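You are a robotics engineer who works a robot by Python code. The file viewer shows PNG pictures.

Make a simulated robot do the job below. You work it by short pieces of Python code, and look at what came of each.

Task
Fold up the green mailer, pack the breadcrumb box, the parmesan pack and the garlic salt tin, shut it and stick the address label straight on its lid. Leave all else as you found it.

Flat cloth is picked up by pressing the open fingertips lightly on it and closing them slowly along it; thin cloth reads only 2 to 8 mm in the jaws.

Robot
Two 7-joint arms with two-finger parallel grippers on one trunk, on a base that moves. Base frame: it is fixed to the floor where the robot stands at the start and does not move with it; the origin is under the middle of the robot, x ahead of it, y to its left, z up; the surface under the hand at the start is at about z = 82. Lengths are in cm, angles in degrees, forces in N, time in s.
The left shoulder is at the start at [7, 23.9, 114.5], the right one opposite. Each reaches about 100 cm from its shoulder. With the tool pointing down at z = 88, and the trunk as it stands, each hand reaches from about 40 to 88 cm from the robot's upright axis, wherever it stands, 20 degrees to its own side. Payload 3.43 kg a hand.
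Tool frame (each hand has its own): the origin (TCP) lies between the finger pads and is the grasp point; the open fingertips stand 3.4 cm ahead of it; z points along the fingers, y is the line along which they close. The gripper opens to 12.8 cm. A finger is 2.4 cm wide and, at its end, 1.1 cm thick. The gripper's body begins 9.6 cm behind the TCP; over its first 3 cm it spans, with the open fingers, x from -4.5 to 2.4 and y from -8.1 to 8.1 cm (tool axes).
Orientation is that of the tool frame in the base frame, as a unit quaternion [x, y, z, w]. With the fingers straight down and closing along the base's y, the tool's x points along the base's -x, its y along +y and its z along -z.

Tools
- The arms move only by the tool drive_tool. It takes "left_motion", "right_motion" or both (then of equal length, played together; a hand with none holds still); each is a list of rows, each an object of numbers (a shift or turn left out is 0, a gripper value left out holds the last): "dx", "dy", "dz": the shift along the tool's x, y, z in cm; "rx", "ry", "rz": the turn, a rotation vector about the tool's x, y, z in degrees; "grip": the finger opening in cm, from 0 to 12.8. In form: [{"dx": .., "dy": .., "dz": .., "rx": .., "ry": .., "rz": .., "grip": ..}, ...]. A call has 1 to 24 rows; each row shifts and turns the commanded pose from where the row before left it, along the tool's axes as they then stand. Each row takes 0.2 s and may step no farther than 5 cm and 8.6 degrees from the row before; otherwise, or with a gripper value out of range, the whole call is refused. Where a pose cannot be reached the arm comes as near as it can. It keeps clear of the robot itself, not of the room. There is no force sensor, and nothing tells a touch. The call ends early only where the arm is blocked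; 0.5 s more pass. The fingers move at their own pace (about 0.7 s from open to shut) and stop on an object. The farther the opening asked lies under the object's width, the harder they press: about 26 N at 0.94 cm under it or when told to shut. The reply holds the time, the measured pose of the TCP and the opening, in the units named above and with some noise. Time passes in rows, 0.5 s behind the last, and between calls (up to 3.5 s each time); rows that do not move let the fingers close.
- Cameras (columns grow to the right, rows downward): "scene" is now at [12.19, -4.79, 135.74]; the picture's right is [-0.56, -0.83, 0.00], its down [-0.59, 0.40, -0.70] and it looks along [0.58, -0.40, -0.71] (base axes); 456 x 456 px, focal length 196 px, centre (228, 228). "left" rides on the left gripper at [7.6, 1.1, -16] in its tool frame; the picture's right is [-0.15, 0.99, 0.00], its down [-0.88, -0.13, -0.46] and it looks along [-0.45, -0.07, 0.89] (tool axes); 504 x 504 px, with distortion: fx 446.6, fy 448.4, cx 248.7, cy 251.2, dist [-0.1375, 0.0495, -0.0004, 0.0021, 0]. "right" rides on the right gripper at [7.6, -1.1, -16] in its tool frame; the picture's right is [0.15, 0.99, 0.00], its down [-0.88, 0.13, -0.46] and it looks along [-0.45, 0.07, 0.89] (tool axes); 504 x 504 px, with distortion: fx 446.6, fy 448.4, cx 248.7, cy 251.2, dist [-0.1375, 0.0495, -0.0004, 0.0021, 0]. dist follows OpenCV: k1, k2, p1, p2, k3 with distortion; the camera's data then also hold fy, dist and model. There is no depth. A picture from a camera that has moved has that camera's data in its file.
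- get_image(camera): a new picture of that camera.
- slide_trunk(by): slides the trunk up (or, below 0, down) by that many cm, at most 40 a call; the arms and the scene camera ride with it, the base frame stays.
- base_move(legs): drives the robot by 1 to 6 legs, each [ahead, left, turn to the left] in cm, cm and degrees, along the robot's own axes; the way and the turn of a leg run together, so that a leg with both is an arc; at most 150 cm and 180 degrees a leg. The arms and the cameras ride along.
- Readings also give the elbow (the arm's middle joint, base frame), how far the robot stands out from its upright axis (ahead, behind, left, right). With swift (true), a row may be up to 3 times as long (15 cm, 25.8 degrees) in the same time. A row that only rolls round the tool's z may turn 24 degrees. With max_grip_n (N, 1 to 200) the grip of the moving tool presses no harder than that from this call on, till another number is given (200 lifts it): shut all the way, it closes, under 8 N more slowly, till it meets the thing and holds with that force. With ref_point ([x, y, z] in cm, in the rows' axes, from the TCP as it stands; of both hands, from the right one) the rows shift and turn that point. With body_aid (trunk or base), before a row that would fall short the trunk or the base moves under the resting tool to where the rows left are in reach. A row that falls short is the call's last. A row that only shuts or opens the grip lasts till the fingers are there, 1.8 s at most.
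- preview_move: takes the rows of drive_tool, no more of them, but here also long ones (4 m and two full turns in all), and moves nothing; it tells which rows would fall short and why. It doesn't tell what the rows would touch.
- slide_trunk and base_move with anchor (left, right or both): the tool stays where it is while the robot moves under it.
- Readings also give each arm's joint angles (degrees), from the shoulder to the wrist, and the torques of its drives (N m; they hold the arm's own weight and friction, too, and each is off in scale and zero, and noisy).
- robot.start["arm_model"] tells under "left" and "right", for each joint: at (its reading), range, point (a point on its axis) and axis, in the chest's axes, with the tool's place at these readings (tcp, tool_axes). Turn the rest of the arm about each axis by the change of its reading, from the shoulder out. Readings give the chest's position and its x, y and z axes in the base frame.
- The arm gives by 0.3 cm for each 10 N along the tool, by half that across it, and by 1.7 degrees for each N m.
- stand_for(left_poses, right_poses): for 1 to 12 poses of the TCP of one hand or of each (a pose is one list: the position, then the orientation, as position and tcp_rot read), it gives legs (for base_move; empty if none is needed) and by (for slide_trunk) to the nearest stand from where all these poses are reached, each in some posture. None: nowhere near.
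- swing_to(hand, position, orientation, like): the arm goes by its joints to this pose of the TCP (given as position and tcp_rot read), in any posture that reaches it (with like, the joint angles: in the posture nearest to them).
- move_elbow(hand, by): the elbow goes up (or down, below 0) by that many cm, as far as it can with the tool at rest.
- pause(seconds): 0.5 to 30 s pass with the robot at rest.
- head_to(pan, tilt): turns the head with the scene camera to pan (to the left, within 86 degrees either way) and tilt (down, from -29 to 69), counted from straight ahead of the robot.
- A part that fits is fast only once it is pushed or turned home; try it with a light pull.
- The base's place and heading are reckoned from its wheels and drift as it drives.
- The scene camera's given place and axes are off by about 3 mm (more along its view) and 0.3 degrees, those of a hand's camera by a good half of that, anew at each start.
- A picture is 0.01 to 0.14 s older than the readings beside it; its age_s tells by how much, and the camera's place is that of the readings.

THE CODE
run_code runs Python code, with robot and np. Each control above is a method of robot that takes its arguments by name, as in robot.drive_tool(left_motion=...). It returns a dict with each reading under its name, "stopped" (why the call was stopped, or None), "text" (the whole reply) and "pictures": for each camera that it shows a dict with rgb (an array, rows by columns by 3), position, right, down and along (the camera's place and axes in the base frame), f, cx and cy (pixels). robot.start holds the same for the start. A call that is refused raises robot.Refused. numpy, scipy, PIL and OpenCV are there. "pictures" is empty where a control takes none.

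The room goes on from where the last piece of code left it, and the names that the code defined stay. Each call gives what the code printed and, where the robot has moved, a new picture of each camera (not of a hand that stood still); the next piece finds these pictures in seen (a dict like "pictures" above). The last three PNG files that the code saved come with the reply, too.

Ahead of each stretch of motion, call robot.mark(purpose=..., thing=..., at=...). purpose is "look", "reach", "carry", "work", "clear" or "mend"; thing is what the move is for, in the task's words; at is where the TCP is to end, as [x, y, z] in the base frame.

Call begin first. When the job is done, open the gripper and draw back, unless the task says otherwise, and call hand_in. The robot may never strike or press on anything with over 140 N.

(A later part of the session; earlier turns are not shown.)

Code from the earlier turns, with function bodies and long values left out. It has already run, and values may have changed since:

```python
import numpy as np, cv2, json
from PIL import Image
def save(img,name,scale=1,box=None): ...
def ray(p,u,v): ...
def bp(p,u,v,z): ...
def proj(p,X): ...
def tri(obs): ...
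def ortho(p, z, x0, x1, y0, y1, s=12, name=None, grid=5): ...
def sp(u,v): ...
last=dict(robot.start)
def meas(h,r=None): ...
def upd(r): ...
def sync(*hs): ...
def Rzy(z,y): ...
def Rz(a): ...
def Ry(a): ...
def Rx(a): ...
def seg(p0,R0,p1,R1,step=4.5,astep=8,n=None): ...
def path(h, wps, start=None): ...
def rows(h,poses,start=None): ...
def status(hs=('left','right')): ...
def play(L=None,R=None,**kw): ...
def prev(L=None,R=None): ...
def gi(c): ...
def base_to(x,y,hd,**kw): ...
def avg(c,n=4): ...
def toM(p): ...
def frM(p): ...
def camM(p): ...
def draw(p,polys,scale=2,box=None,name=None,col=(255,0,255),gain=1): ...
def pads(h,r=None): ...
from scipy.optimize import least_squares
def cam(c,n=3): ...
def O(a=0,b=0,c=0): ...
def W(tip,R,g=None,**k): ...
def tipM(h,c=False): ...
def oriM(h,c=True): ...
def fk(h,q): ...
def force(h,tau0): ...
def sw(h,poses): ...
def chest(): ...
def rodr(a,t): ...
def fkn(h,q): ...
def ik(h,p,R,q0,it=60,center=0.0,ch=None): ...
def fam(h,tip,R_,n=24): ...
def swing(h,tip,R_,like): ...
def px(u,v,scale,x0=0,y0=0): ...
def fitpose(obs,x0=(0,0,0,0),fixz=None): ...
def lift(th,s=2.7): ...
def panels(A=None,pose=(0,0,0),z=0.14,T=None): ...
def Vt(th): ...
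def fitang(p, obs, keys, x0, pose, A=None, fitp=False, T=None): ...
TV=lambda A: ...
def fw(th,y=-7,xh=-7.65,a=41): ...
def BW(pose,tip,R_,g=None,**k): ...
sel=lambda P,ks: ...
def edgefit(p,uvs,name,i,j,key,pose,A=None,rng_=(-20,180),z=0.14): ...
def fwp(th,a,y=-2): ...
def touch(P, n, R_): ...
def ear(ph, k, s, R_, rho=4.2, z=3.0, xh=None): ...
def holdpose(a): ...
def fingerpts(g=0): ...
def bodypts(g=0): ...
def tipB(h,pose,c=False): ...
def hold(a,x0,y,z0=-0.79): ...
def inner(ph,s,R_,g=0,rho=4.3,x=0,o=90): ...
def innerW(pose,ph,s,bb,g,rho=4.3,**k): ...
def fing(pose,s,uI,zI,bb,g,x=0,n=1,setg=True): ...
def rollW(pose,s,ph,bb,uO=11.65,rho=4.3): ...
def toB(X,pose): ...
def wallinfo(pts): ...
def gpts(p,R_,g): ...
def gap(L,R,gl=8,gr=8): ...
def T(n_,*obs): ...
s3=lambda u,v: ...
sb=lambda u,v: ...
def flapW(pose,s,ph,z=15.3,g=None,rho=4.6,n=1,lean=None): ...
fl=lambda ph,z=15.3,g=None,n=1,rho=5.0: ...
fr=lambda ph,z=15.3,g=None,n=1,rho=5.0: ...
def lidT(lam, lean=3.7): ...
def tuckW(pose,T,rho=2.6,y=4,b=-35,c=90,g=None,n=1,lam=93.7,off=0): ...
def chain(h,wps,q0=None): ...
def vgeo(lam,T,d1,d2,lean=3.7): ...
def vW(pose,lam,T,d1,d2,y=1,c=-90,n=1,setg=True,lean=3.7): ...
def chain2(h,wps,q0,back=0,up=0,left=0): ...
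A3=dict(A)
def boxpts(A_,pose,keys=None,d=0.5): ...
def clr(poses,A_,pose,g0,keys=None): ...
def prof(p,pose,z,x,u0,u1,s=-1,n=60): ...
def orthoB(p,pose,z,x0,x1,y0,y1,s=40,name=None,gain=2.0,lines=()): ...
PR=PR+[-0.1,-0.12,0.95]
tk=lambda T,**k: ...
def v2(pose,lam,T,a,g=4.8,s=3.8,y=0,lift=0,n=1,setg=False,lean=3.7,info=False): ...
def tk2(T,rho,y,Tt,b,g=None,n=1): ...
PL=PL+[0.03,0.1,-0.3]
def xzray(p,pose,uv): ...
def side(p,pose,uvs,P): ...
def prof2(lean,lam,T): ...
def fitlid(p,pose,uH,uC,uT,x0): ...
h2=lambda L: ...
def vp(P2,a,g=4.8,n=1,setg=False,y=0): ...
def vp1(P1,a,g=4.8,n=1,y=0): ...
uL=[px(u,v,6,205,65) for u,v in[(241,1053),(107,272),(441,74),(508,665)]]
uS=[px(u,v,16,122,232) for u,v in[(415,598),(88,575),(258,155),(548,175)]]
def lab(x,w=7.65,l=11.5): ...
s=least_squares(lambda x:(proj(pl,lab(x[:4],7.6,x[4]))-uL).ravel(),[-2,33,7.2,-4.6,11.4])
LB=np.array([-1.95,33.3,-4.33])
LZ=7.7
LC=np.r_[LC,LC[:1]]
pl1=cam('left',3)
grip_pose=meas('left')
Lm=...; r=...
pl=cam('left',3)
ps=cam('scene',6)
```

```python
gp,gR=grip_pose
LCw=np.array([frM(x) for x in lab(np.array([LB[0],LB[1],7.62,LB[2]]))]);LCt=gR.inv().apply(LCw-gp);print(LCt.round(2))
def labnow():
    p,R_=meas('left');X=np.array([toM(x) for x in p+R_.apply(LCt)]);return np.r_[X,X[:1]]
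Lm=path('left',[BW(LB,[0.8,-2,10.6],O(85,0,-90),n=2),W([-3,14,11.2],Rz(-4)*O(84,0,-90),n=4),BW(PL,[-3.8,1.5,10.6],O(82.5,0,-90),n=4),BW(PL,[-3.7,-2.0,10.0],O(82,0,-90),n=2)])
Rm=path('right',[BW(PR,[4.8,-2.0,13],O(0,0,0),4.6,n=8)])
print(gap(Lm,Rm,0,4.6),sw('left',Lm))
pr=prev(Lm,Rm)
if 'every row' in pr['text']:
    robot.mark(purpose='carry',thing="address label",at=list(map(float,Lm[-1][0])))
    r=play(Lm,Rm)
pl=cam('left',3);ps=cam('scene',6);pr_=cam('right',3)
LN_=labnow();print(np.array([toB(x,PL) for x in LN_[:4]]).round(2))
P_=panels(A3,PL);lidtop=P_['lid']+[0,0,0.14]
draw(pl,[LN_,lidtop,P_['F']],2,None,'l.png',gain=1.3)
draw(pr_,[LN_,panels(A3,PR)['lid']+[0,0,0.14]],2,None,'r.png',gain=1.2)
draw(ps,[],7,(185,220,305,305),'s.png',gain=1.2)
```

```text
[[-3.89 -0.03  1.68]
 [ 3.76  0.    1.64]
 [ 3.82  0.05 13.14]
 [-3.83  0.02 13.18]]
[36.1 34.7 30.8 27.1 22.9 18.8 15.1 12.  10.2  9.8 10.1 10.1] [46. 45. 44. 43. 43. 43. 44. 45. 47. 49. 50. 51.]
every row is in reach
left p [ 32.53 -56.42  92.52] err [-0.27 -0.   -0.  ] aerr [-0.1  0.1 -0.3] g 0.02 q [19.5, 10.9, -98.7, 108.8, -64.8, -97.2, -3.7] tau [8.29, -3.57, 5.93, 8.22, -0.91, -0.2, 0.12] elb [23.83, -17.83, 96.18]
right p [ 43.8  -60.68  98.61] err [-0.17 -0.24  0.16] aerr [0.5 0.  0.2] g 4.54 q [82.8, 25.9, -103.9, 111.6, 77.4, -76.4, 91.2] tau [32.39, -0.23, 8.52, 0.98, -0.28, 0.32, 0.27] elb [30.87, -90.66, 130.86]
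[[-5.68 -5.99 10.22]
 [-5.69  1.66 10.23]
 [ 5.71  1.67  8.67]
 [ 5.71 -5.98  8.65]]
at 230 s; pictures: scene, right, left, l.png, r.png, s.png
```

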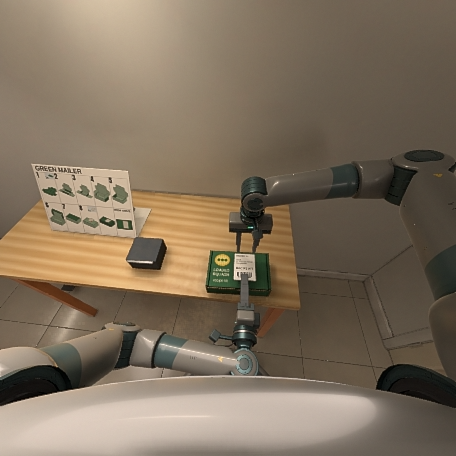

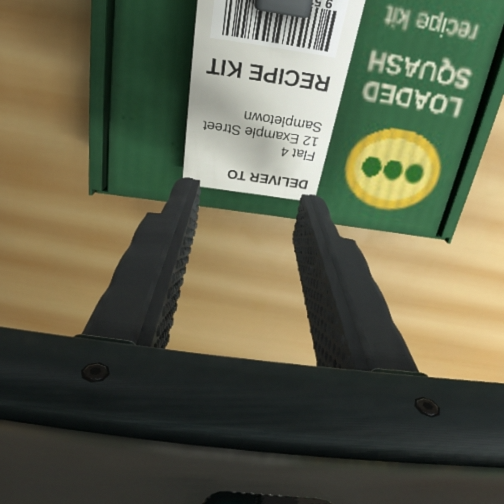

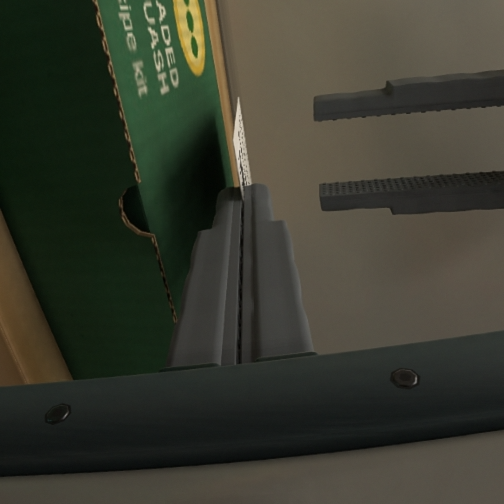

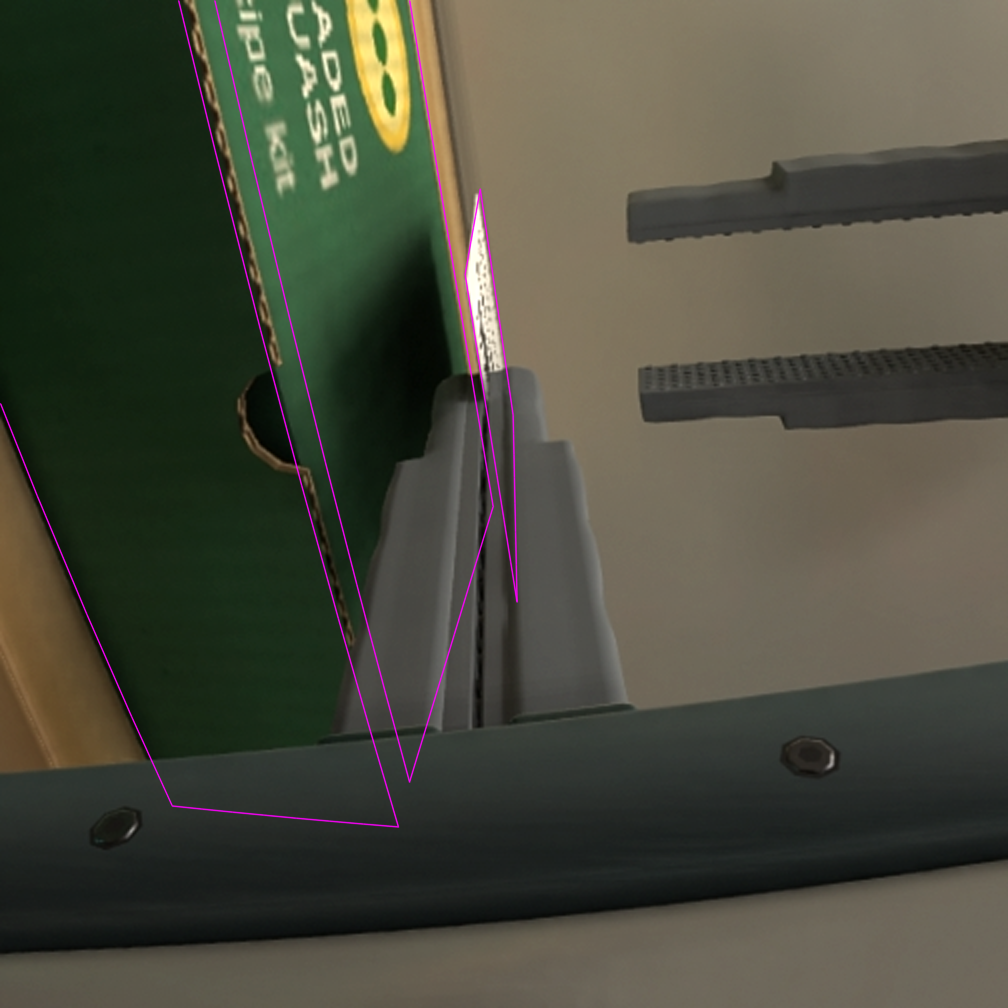

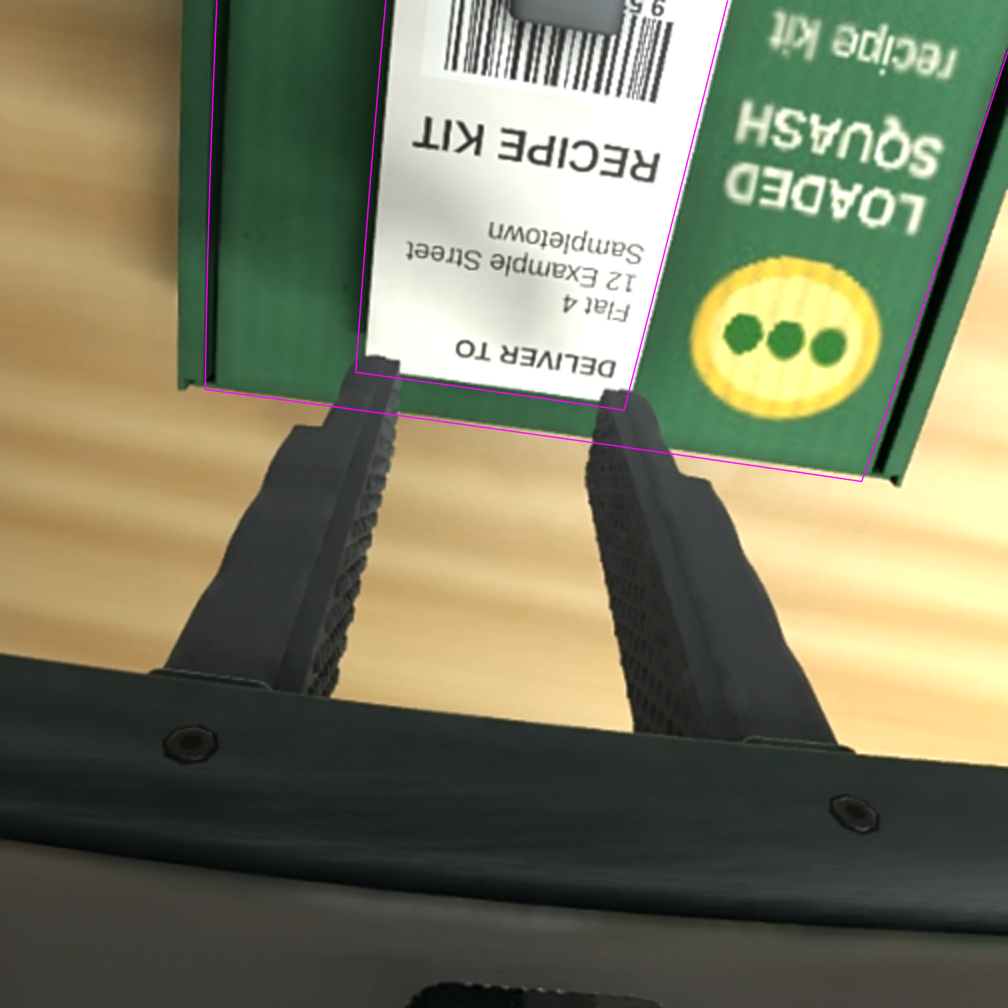

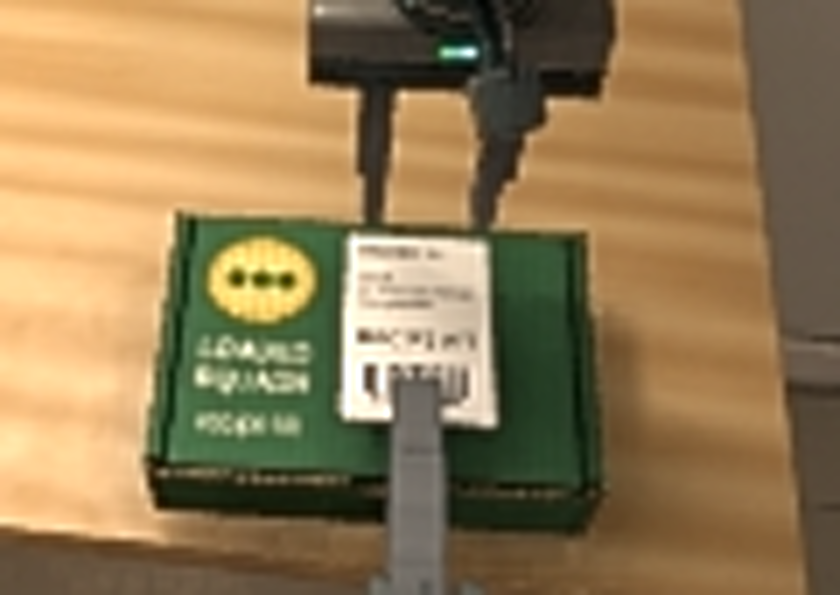

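```python
def edgeB(p,pose,zf,P0,P1,w=0.6,ch=0,n=25,sign=1):
    # finds the strongest gradient across the line P0-P1 (box xy) on the surface z=zf(x); returns offset at the middle and angle
    P0=np.array(P0,float);P1=np.array(P1,float);d=(P1-P0)/np.linalg.norm(P1-P0);nn=np.array([-d[1],d[0]]);ts=np.linspace(-w,w,121);S=[];Tt=[]
    img=p['rgb'].astype(np.float32)[...,ch]
    for s in np.linspace(0,1,n):
        Q=P0+s*(P1-P0)+ts[:,None]*nn;X=Rz(pose[2]).apply(np.c_[Q,zf(Q[:,0])])+[pose[0],pose[1],0]
        uv=proj(p,X).astype(np.float32);g=cv2.remap(img,uv[None,:,0],uv[None,:,1],cv2.INTER_CUBIC)[0]
        dg=sign*np.gradient(np.convolve(np.pad(g,4,'edge'),np.ones(9)/9,'valid'));k=dg.argmax();lo,hi=max(0,k-8),k+9;ww=np.clip(dg[lo:hi],0,None)
        S.append((s-0.5)*np.linalg.norm(P1-P0));Tt.append((ts[lo:hi]*ww).sum()/ww.sum())
    c=np.polyfit(S,Tt,1);return 'mid %s ang %.2f rms %.3f'%(((P0+P1)/2+c[1]*nn).round(2),np.degrees(np.arctan(c[0])),np.std(np.polyval(c,S)-Tt))
zl=lambda x:10.22+(x+5.69)*(8.66-10.22)/11.4;z7=lambda x:7.0+0*x
print('label R',edgeB(pr_,PR,zl,(-3,-5.8),(4.8,-5.8)));print('label L',edgeB(pr_,PR,zl,(-3,1.85),(4.8,1.85),sign=-1));print('label far',edgeB(pr_,PR,zl,(5.5,-4.3),(5.5,0.3)))
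print('lid R',edgeB(pr_,PR,z7,(-5,-10.5),(7,-10.5),0.35,1));print('lid L',edgeB(pr_,PR,z7,(-3,10.5),(7,10.5),0.35,1,sign=-1))
print('lid back',edgeB(pr_,PR,z7,(7.3,3.5),(7.3,10),0.5,0,sign=-1),edgeB(pr_,PR,z7,(7.3,-10),(7.3,-6.8),0.5,0,sign=-1))
print(PL,PR,tipB('right',PR),tipB('right',PR,True))
```

```text
label R mid [ 0.9  -5.51] ang 0.27 rms 0.004
label L mid [0.9 2. ] ang 0.08 rms 0.004
label far mid [ 5.54 -2.  ] ang 0.29 rms 0.006
code118:9: RuntimeWarning: invalid value encountered in scalar divide
  S.append((s-0.5)*np.linalg.norm(P1-P0));Tt.append((ts[lo:hi]*ww).sum()/ww.sum())
lid R mid [nan nan] ang nan rms nan
lid L mid [ 2.   10.56] ang 1.19 rms 0.008
lid back mid [7.3  6.75] ang -1.04 rms 0.083 mid [ 7.41 -8.4 ] ang 0.26 rms 0.008
[-1.95868596 -4.72525453 -3.7296879 ] [-1.96868596 -4.97525453 -3.7796879 ] [ 4.70003689 -2.25688259 13.16011562] [ 4.8 -2.  13. ]
at 230 s; pictures: none, as the robot has not moved
```

```python
PLl=PL+[0,0,0.2]
Lm=path('left',[BW(PLl,[-3.5,-2.1,8.7],O(82,0,-90),n=2),BW(PLl,[-3.5,-2.1,8.28],O(82,0,-90),n=2)])
Rm=path('right',[BW(PR,[6.05,-1.75,9],O(0,0,0),n=3),BW(PR,[6.05,-1.75,7.4],O(0,0,0),n=2),BW(PR,[6.05,-1.75,6.65],O(0,0,0),n=2)])
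print(gap(Lm,Rm,0,4.6))
robot.mark(purpose='carry',thing="address label",at=list(map(float,Lm[-1][0])))
t0=np.array(last['right_joint torques'])
r=play(Lm,Rm);print(tipB('right',PR),tipB('left',PL),np.array(last['right_joint torques'])-t0)
pl=cam('left',3);ps=cam('scene',6);pr_=cam('right',3)
LN_=labnow();print(np.array([toB(x,PL) for x in LN_[:4]]).round(2))
draw(pl,[],4,(130,20,350,300),'l.png',gain=1.5)
draw(pr_,[],2,None,'r.png',gain=1.1)
draw(ps,[],7,(185,220,305,305),'s.png',gain=1.2)
```

```text
[10.2 10.4 10.8 10.8 10.8 10.8 10.8]
left p [ 32.74 -56.52  90.9 ] err [-0.22  0.08  0.1 ] aerr [-0.1  0.  -0.1] g 0.02 q [18.8, 10.5, -98.4, 105.7, -65.2, -96.2, -1.4] tau [7.73, -5.03, 4.91, 8.04, -0.8, -0.09, 0.15] elb [23.12, -18.03, 95.93]
right p [ 45.01 -60.67  92.57] err [-0.23 -0.07  0.47] aerr [0.5 0.  0.3] g 4.56 q [77.4, 24.3, -105.6, 105.1, 72.9, -73.1, 88.2] tau [28.21, -0.15, 6.09, 0.76, -0.6, 0.65, 0.13] elb [30.91, -89.6, 126.72]
[ 5.84343328 -1.86093176  7.12011566] [-3.72656365 -2.11033289  8.37728228] [-4.18  0.08 -2.43 -0.22 -0.32  0.33 -0.14]
[[-5.42 -6.01  8.6 ]
 [-5.48  1.64  8.62]
 [ 5.91  1.73  7.07]
 [ 5.97 -5.92  7.05]]
at 231 s; pictures: scene, right, left, l.png, r.png, s.png
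```

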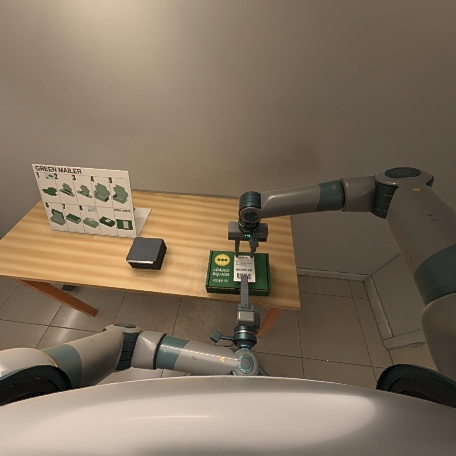

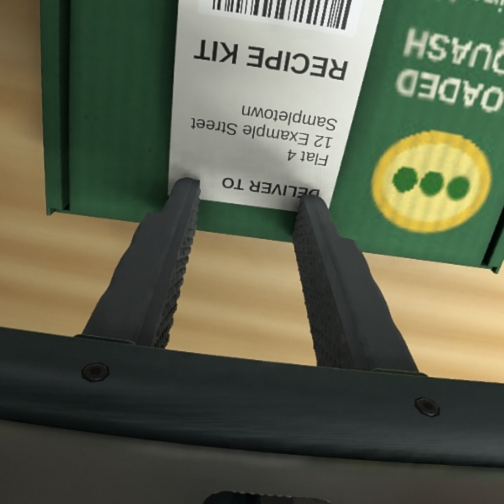

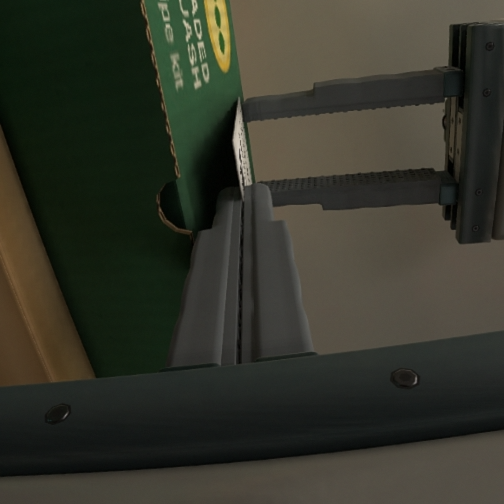

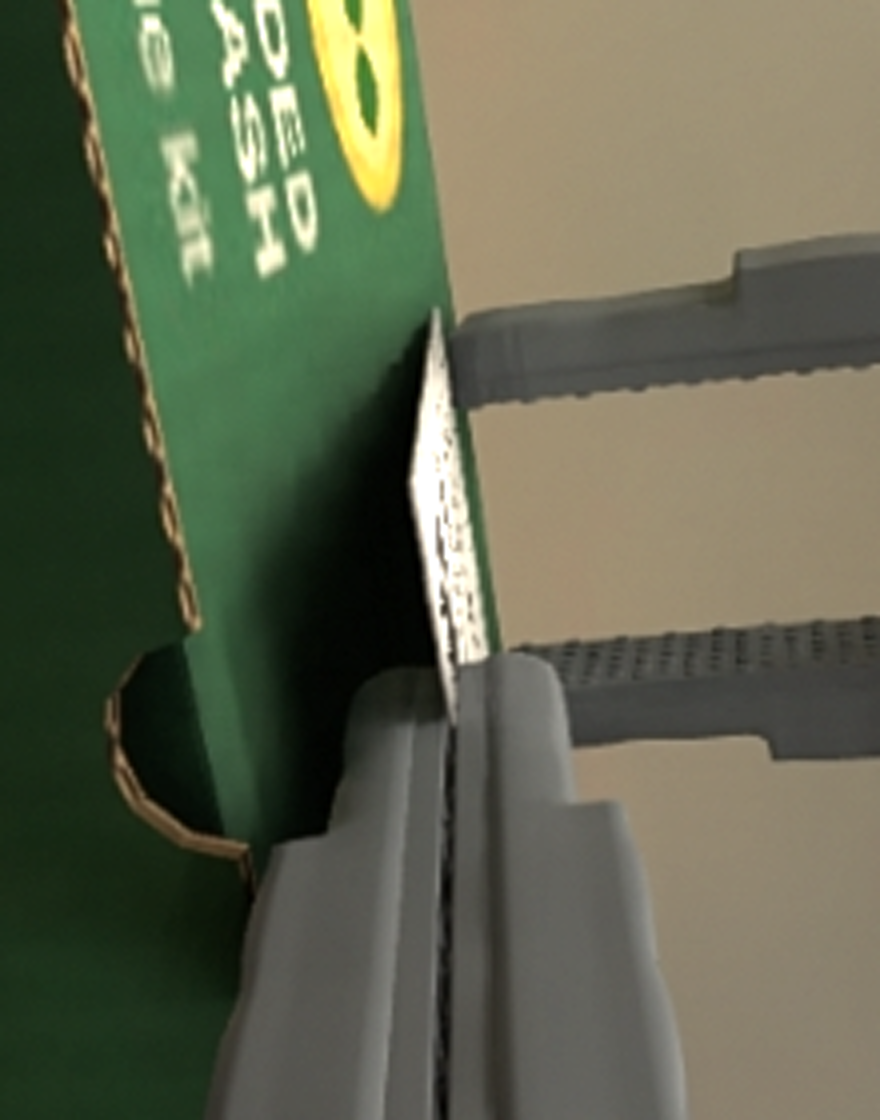

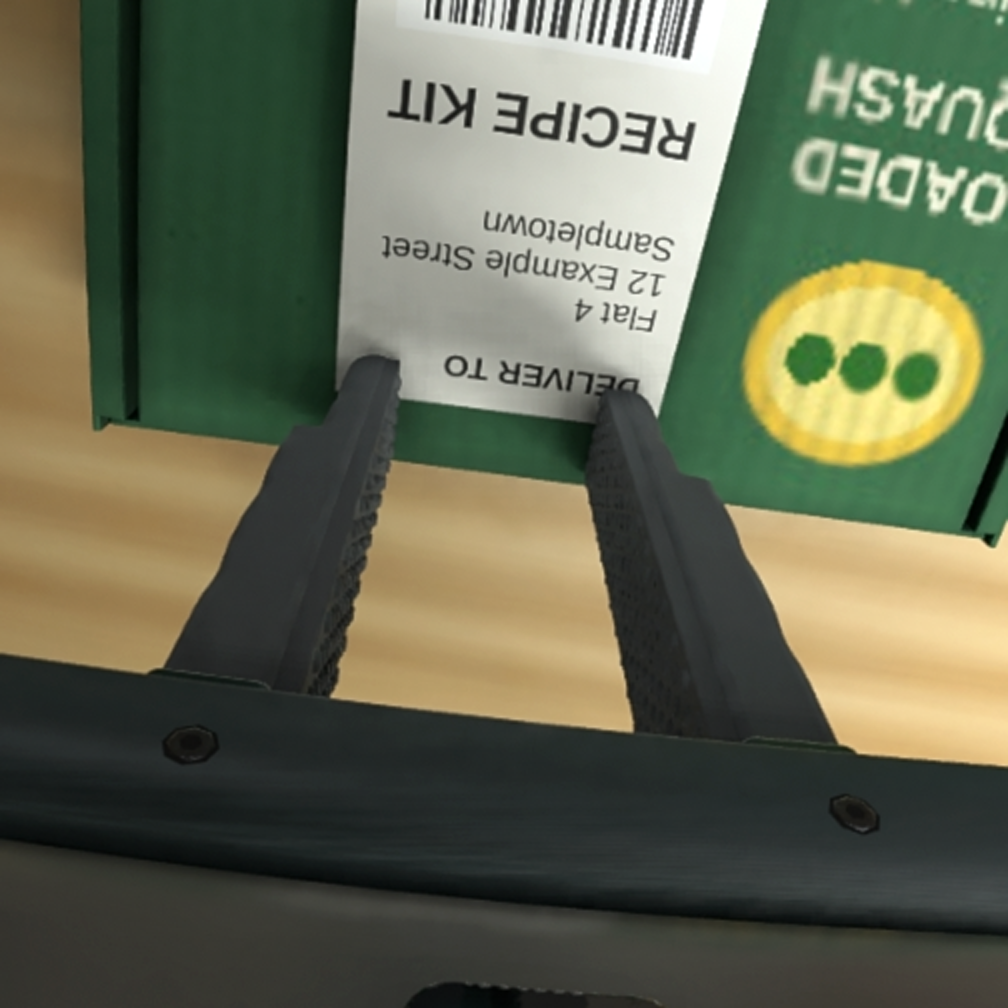

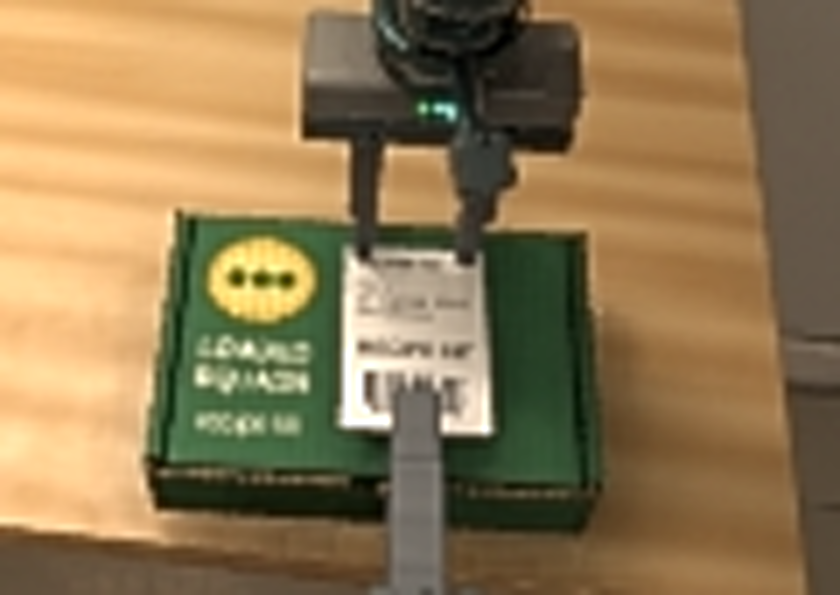

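```python
Lm=path('left',[dict(g=0.7,n=1),BW(PLl,[-5.9,-2.1,8.3],O(82,0,-90),n=4),BW(PLl,[-10,-2.1,8.7],O(82,0,-90),n=2)])
robot.mark(purpose='clear',thing="address label",at=list(map(float,Lm[-1][0])))
r=play(Lm,None);status(['right']);print(tipB('right',PR),tipB('left',PL))
pl=cam('left',3);ps=cam('scene',6);pr_=cam('right',3)
draw(pl,[],4,(130,20,350,300),'l.png',gain=1.5)
draw(pr_,[],2,None,'r.png',gain=1.1)
draw(ps,[],7,(185,220,305,305),'s.png',gain=1.2)
```

```text
left p [ 26.5  -54.53  91.36] err [-0.29  0.02  0.14] aerr [ 0.2  0.2 -0.1] g 0.79 q [11.8, 10.9, -99.8, 108.2, -72.8, -97.9, -4.3] tau [4.51, -5.06, 3.44, 7.54, -1.02, -0.17, 0.15] elb [18.53, -16.35, 94.39]
right p [ 45.06 -60.8   92.49] err [-0.18 -0.2   0.39] aerr [ 0.1 -0.1  0.3] g 4.53 q [77.3, 24.1, -105.8, 104.9, 72.5, -73.2, 88.3] tau [28.72, -0.81, 6.23, 1.32, -0.65, 0.72, 0.22] elb [30.92, -89.65, 126.92]
[ 5.94911425 -1.98603898  7.04001361] [-10.27723096  -2.21477983   8.82444986]
at 233 s; pictures: scene, left, l.png, r.png, s.png
```

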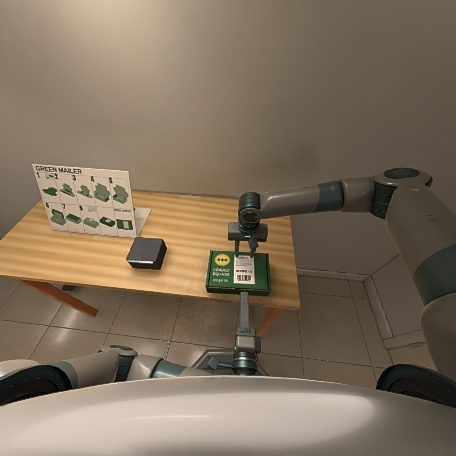

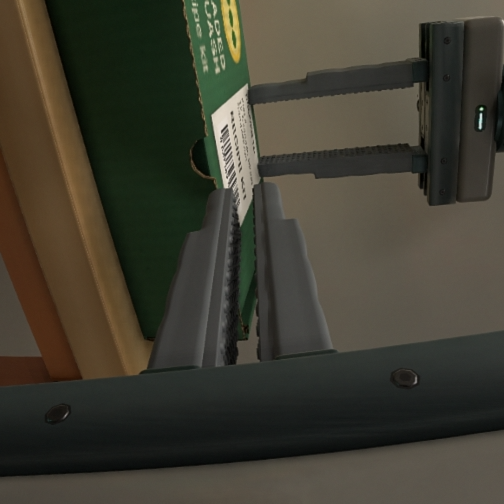

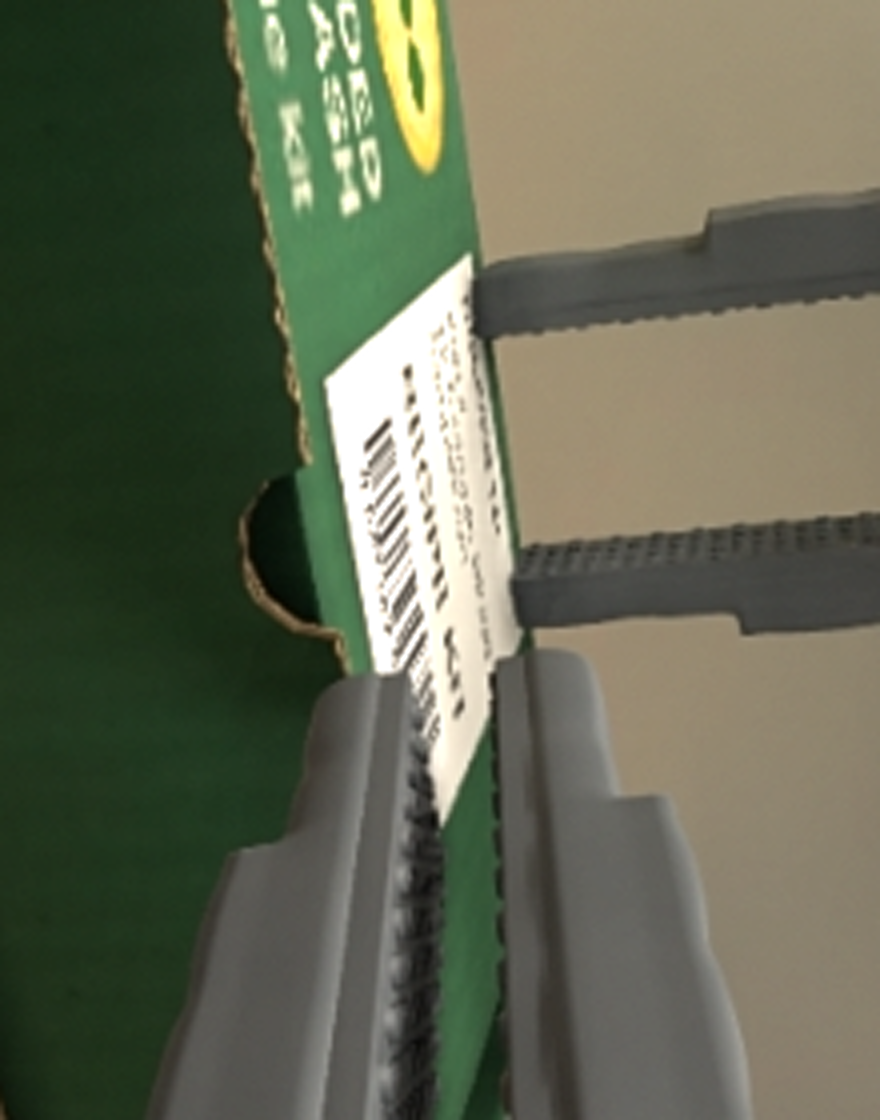

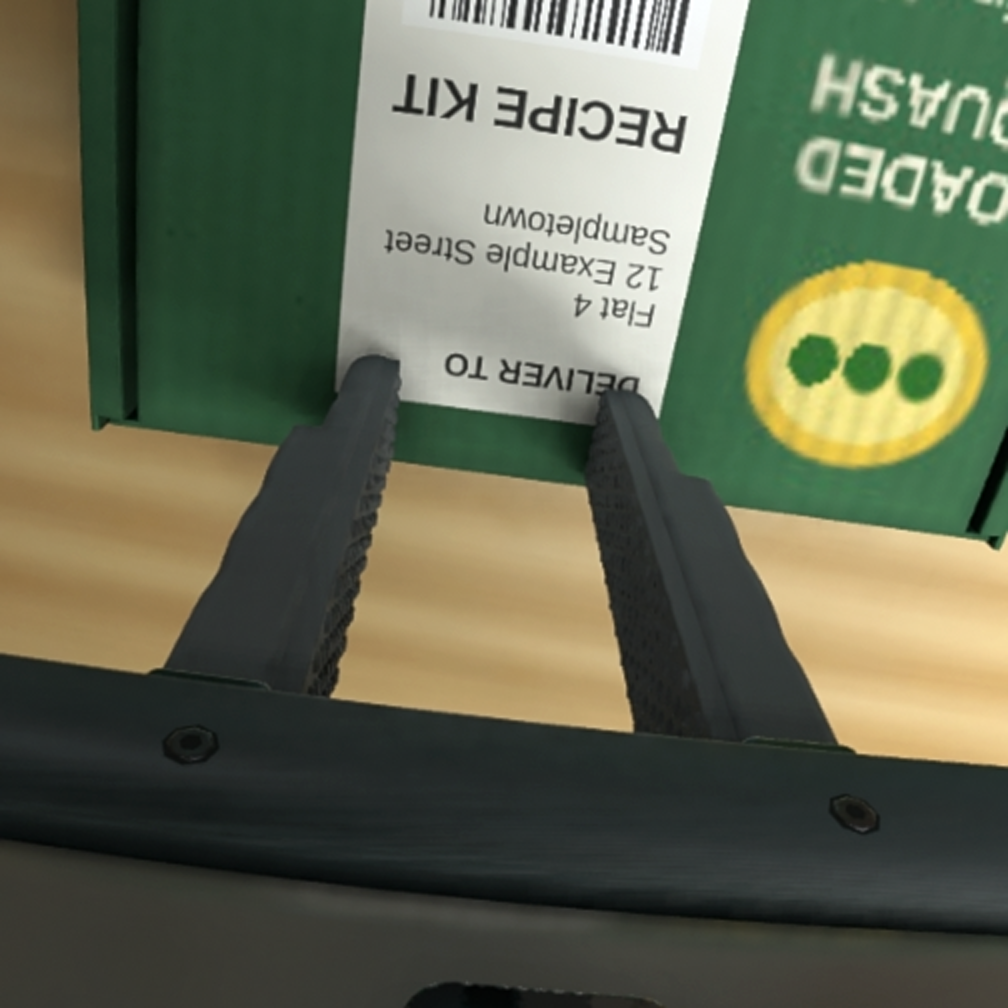

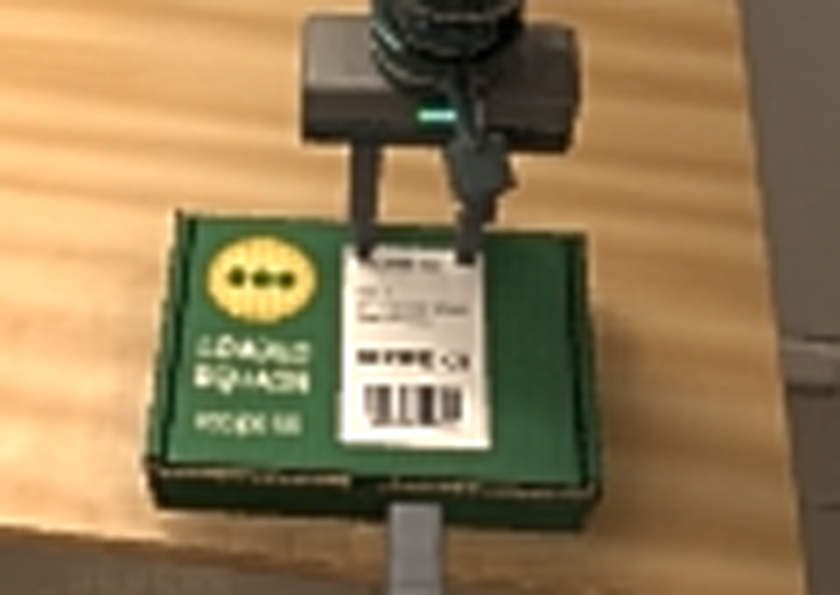

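```python
Rv=O(0,0,0);yc=-1.8
Rm=path('right',[BW(PR,[6.05,yc,6.25],Rv,n=1),dict(n=2),BW(PR,[5.9,yc,7.7],Rv,n=1),BW(PR,[3.2,yc,8.3],Rv,0.8,n=1),BW(PR,[0.3,yc,7.5],Rv,n=1),BW(PR,[0.2,yc,6.1],Rv,n=2),dict(n=3),
  BW(PR,[0.1,yc,7.6],Rv,n=1),BW(PR,[-2.1,yc,8.2],Rv,4.6,n=1),BW(PR,[-4.0,yc,7.4],Rv,n=1),BW(PR,[-4.1,yc,6.0],Rv,n=2),dict(n=1)])
print(len(Rm),gap(None,Rm,0.8,4.6))
pr=prev(None,Rm)
if 'every row' in pr['text']:
    robot.mark(purpose='work',thing="address label",at=list(map(float,Rm[-1][0])))
    r=play(None,Rm);print(tipB('right',PR))
pl=cam('left',3);ps=cam('scene',6);pr_=cam('right',3)
draw(pl,[],4,(130,20,350,300),'l.png',gain=1.5)
draw(pr_,[],2,None,'r.png',gain=1.1)
draw(ps,[],7,(185,220,305,305),'s.png',gain=1.2)
```

```text
17 [16.2 16.2 16.2 17.  14.3 11.5 11.4 11.4 11.4 11.4 11.4 11.3  9.1  7.3
  7.2  7.2  7.2]
every row is in reach
right p [ 35.49 -57.51  92.13] err [-0.11 -0.1   0.68] aerr [-0.1 -0.7  0.2] g 4.59 q [74.3, 24.4, -108.4, 120.7, 63.6, -76.9, 105.1] tau [21.16, 0.16, 2.56, 1.69, -0.13, 0.88, 0.17] elb [30.15, -89.62, 124.92]
[-4.13577158 -1.92624534  6.68024485]
at 237 s; pictures: scene, right, l.png, r.png, s.png
```

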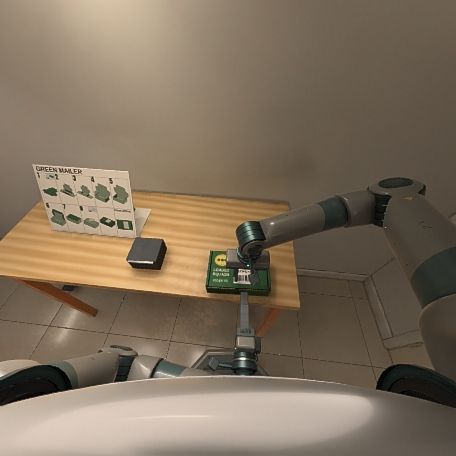

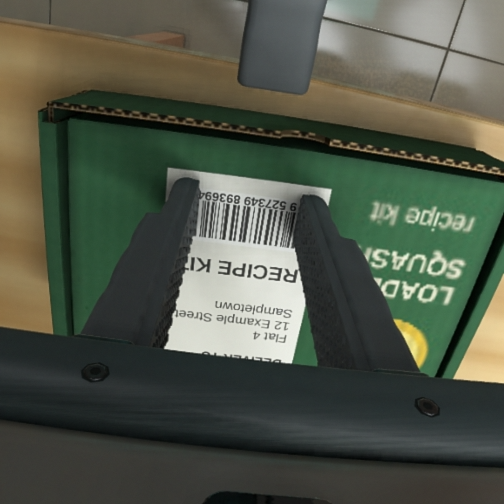

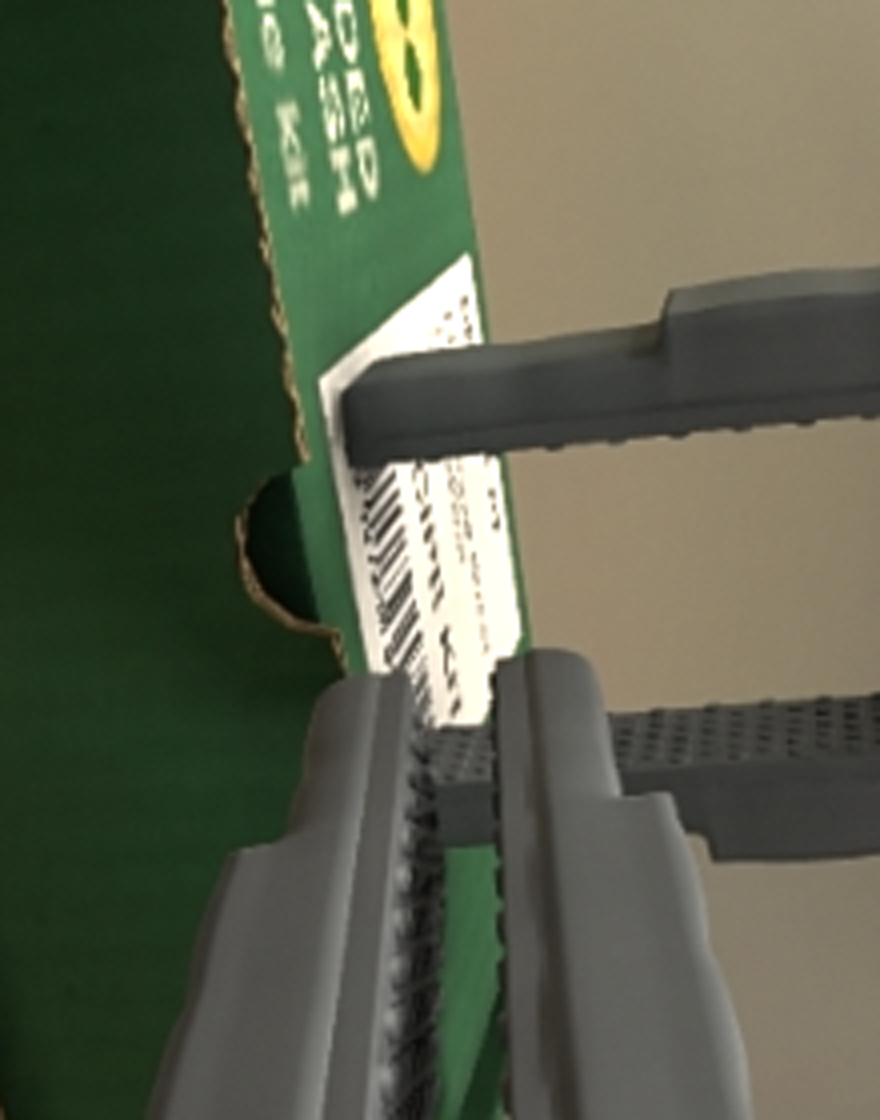

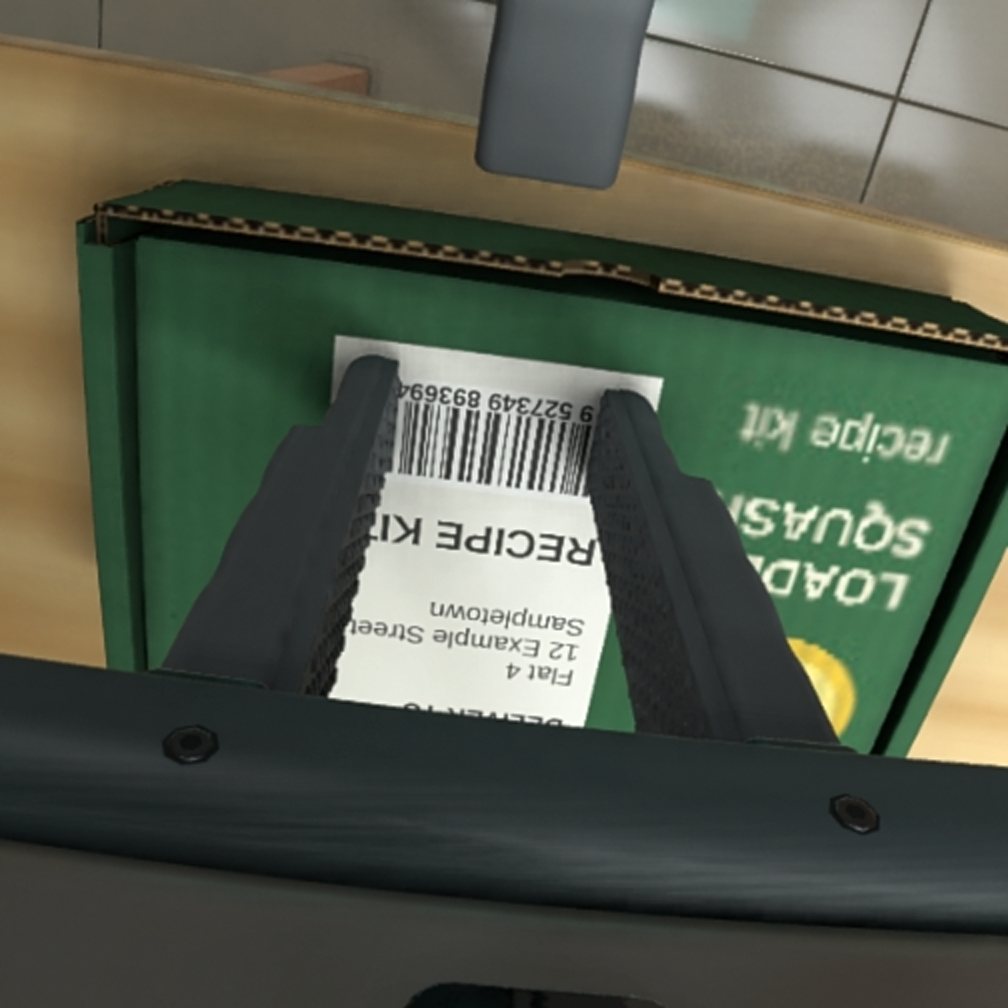

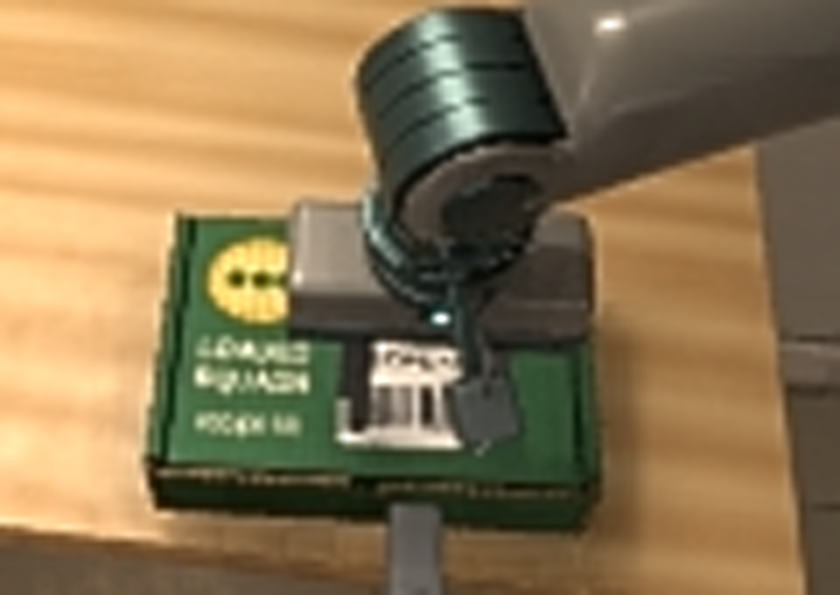

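```python
pl_a,pr_a=pl,pr_
Rm=path('right',[BW(PR,[-2.7,yc,6.25],Rv,n=2)])
robot.mark(purpose='work',thing="address label",at=list(map(float,BW(PR,[4.6,yc,6.55],Rv)['p'])))
r=play(None,Rm);print(tipB('right',PR))
pl=cam('left',3);pr_=cam('right',3)
Image.fromarray(np.concatenate([orthoB(p_,PR,6.7,-9,-1,-12.5,12.5,44,gain=1.2) for p_ in(pr_a,pr_)],0)).save('r.png')
Image.fromarray(np.concatenate([draw(p_,[],5,(170,60,280,200),gain=1.4) for p_ in(pl_a,pl)],1)).save('l.png')
```

```text
right p [ 36.57 -57.69  92.16] err [-0.36  0.17  0.46] aerr [ 0.2 -0.2  0.3] g 4.59 q [75.4, 24.5, -108.7, 119.0, 65.5, -75.6, 103.2] tau [28.29, 1.7, 5.5, -0.21, -1.59, 0.25, 0.12] elb [30.59, -89.58, 125.56]
[-3.09063479 -1.74399757  6.71003402]
at 238 s; pictures: scene, right, r.png, l.png
```

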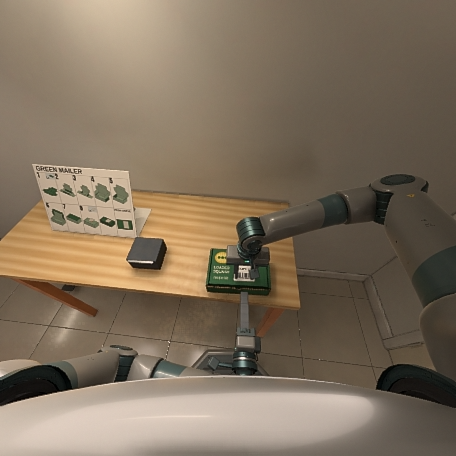

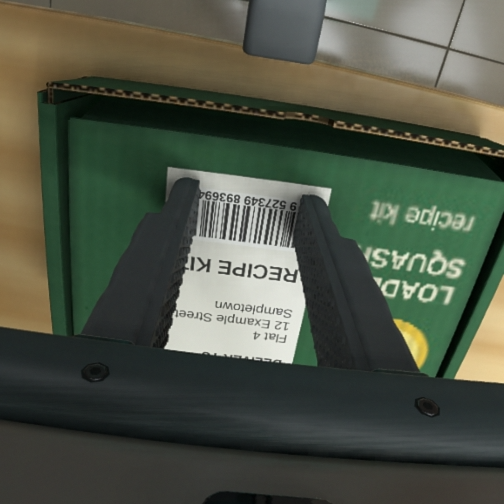

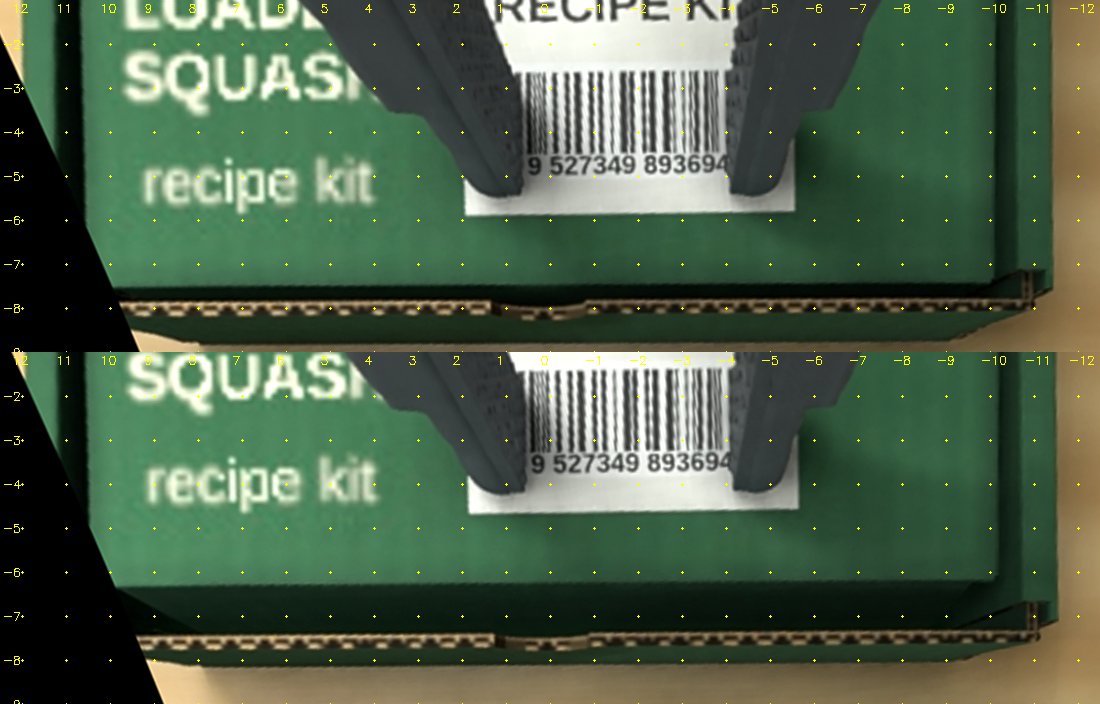

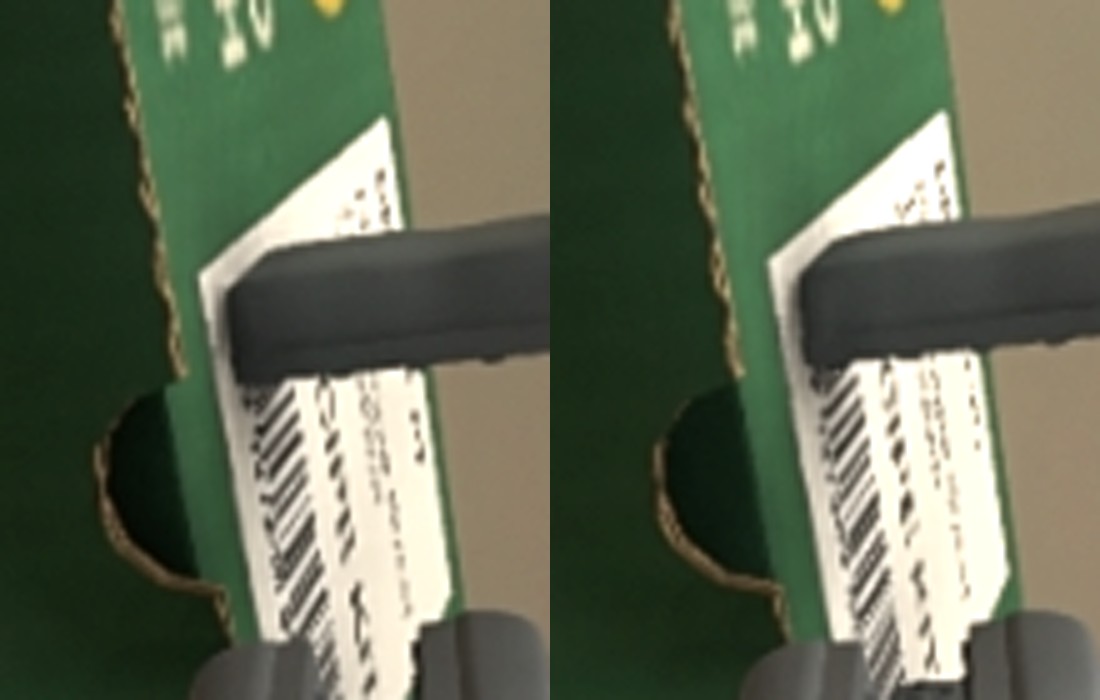

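```python
Rm=path('right',[BW(PR,[-4.3,yc,6.25],Rv,n=3)])
robot.mark(purpose='mend',thing="mailer's lid",at=list(map(float,Rm[-1][0])))
r=play(None,Rm);print(tipB('right',PR))
pr_b=cam('right',3)
Image.fromarray(np.concatenate([orthoB(p_,PR,6.7,-9,-1,-12.5,12.5,44,gain=1.2) for p_ in(pr_a,pr_b)],0)).save('r.png')
```

```text
right p [ 35.53 -57.46  92.09] err [ 0.12 -0.12  0.39] aerr [-0.2 -1.   0.2] g 4.62 q [74.9, 24.3, -108.9, 121.1, 63.5, -76.7, 105.8] tau [21.22, -0.56, 3.48, 3.65, 0.85, 0.86, 0.23] elb [30.53, -89.44, 125.02]
[-4.09371333 -1.86274984  6.64055088]
at 239 s; pictures: scene, right, r.png
```

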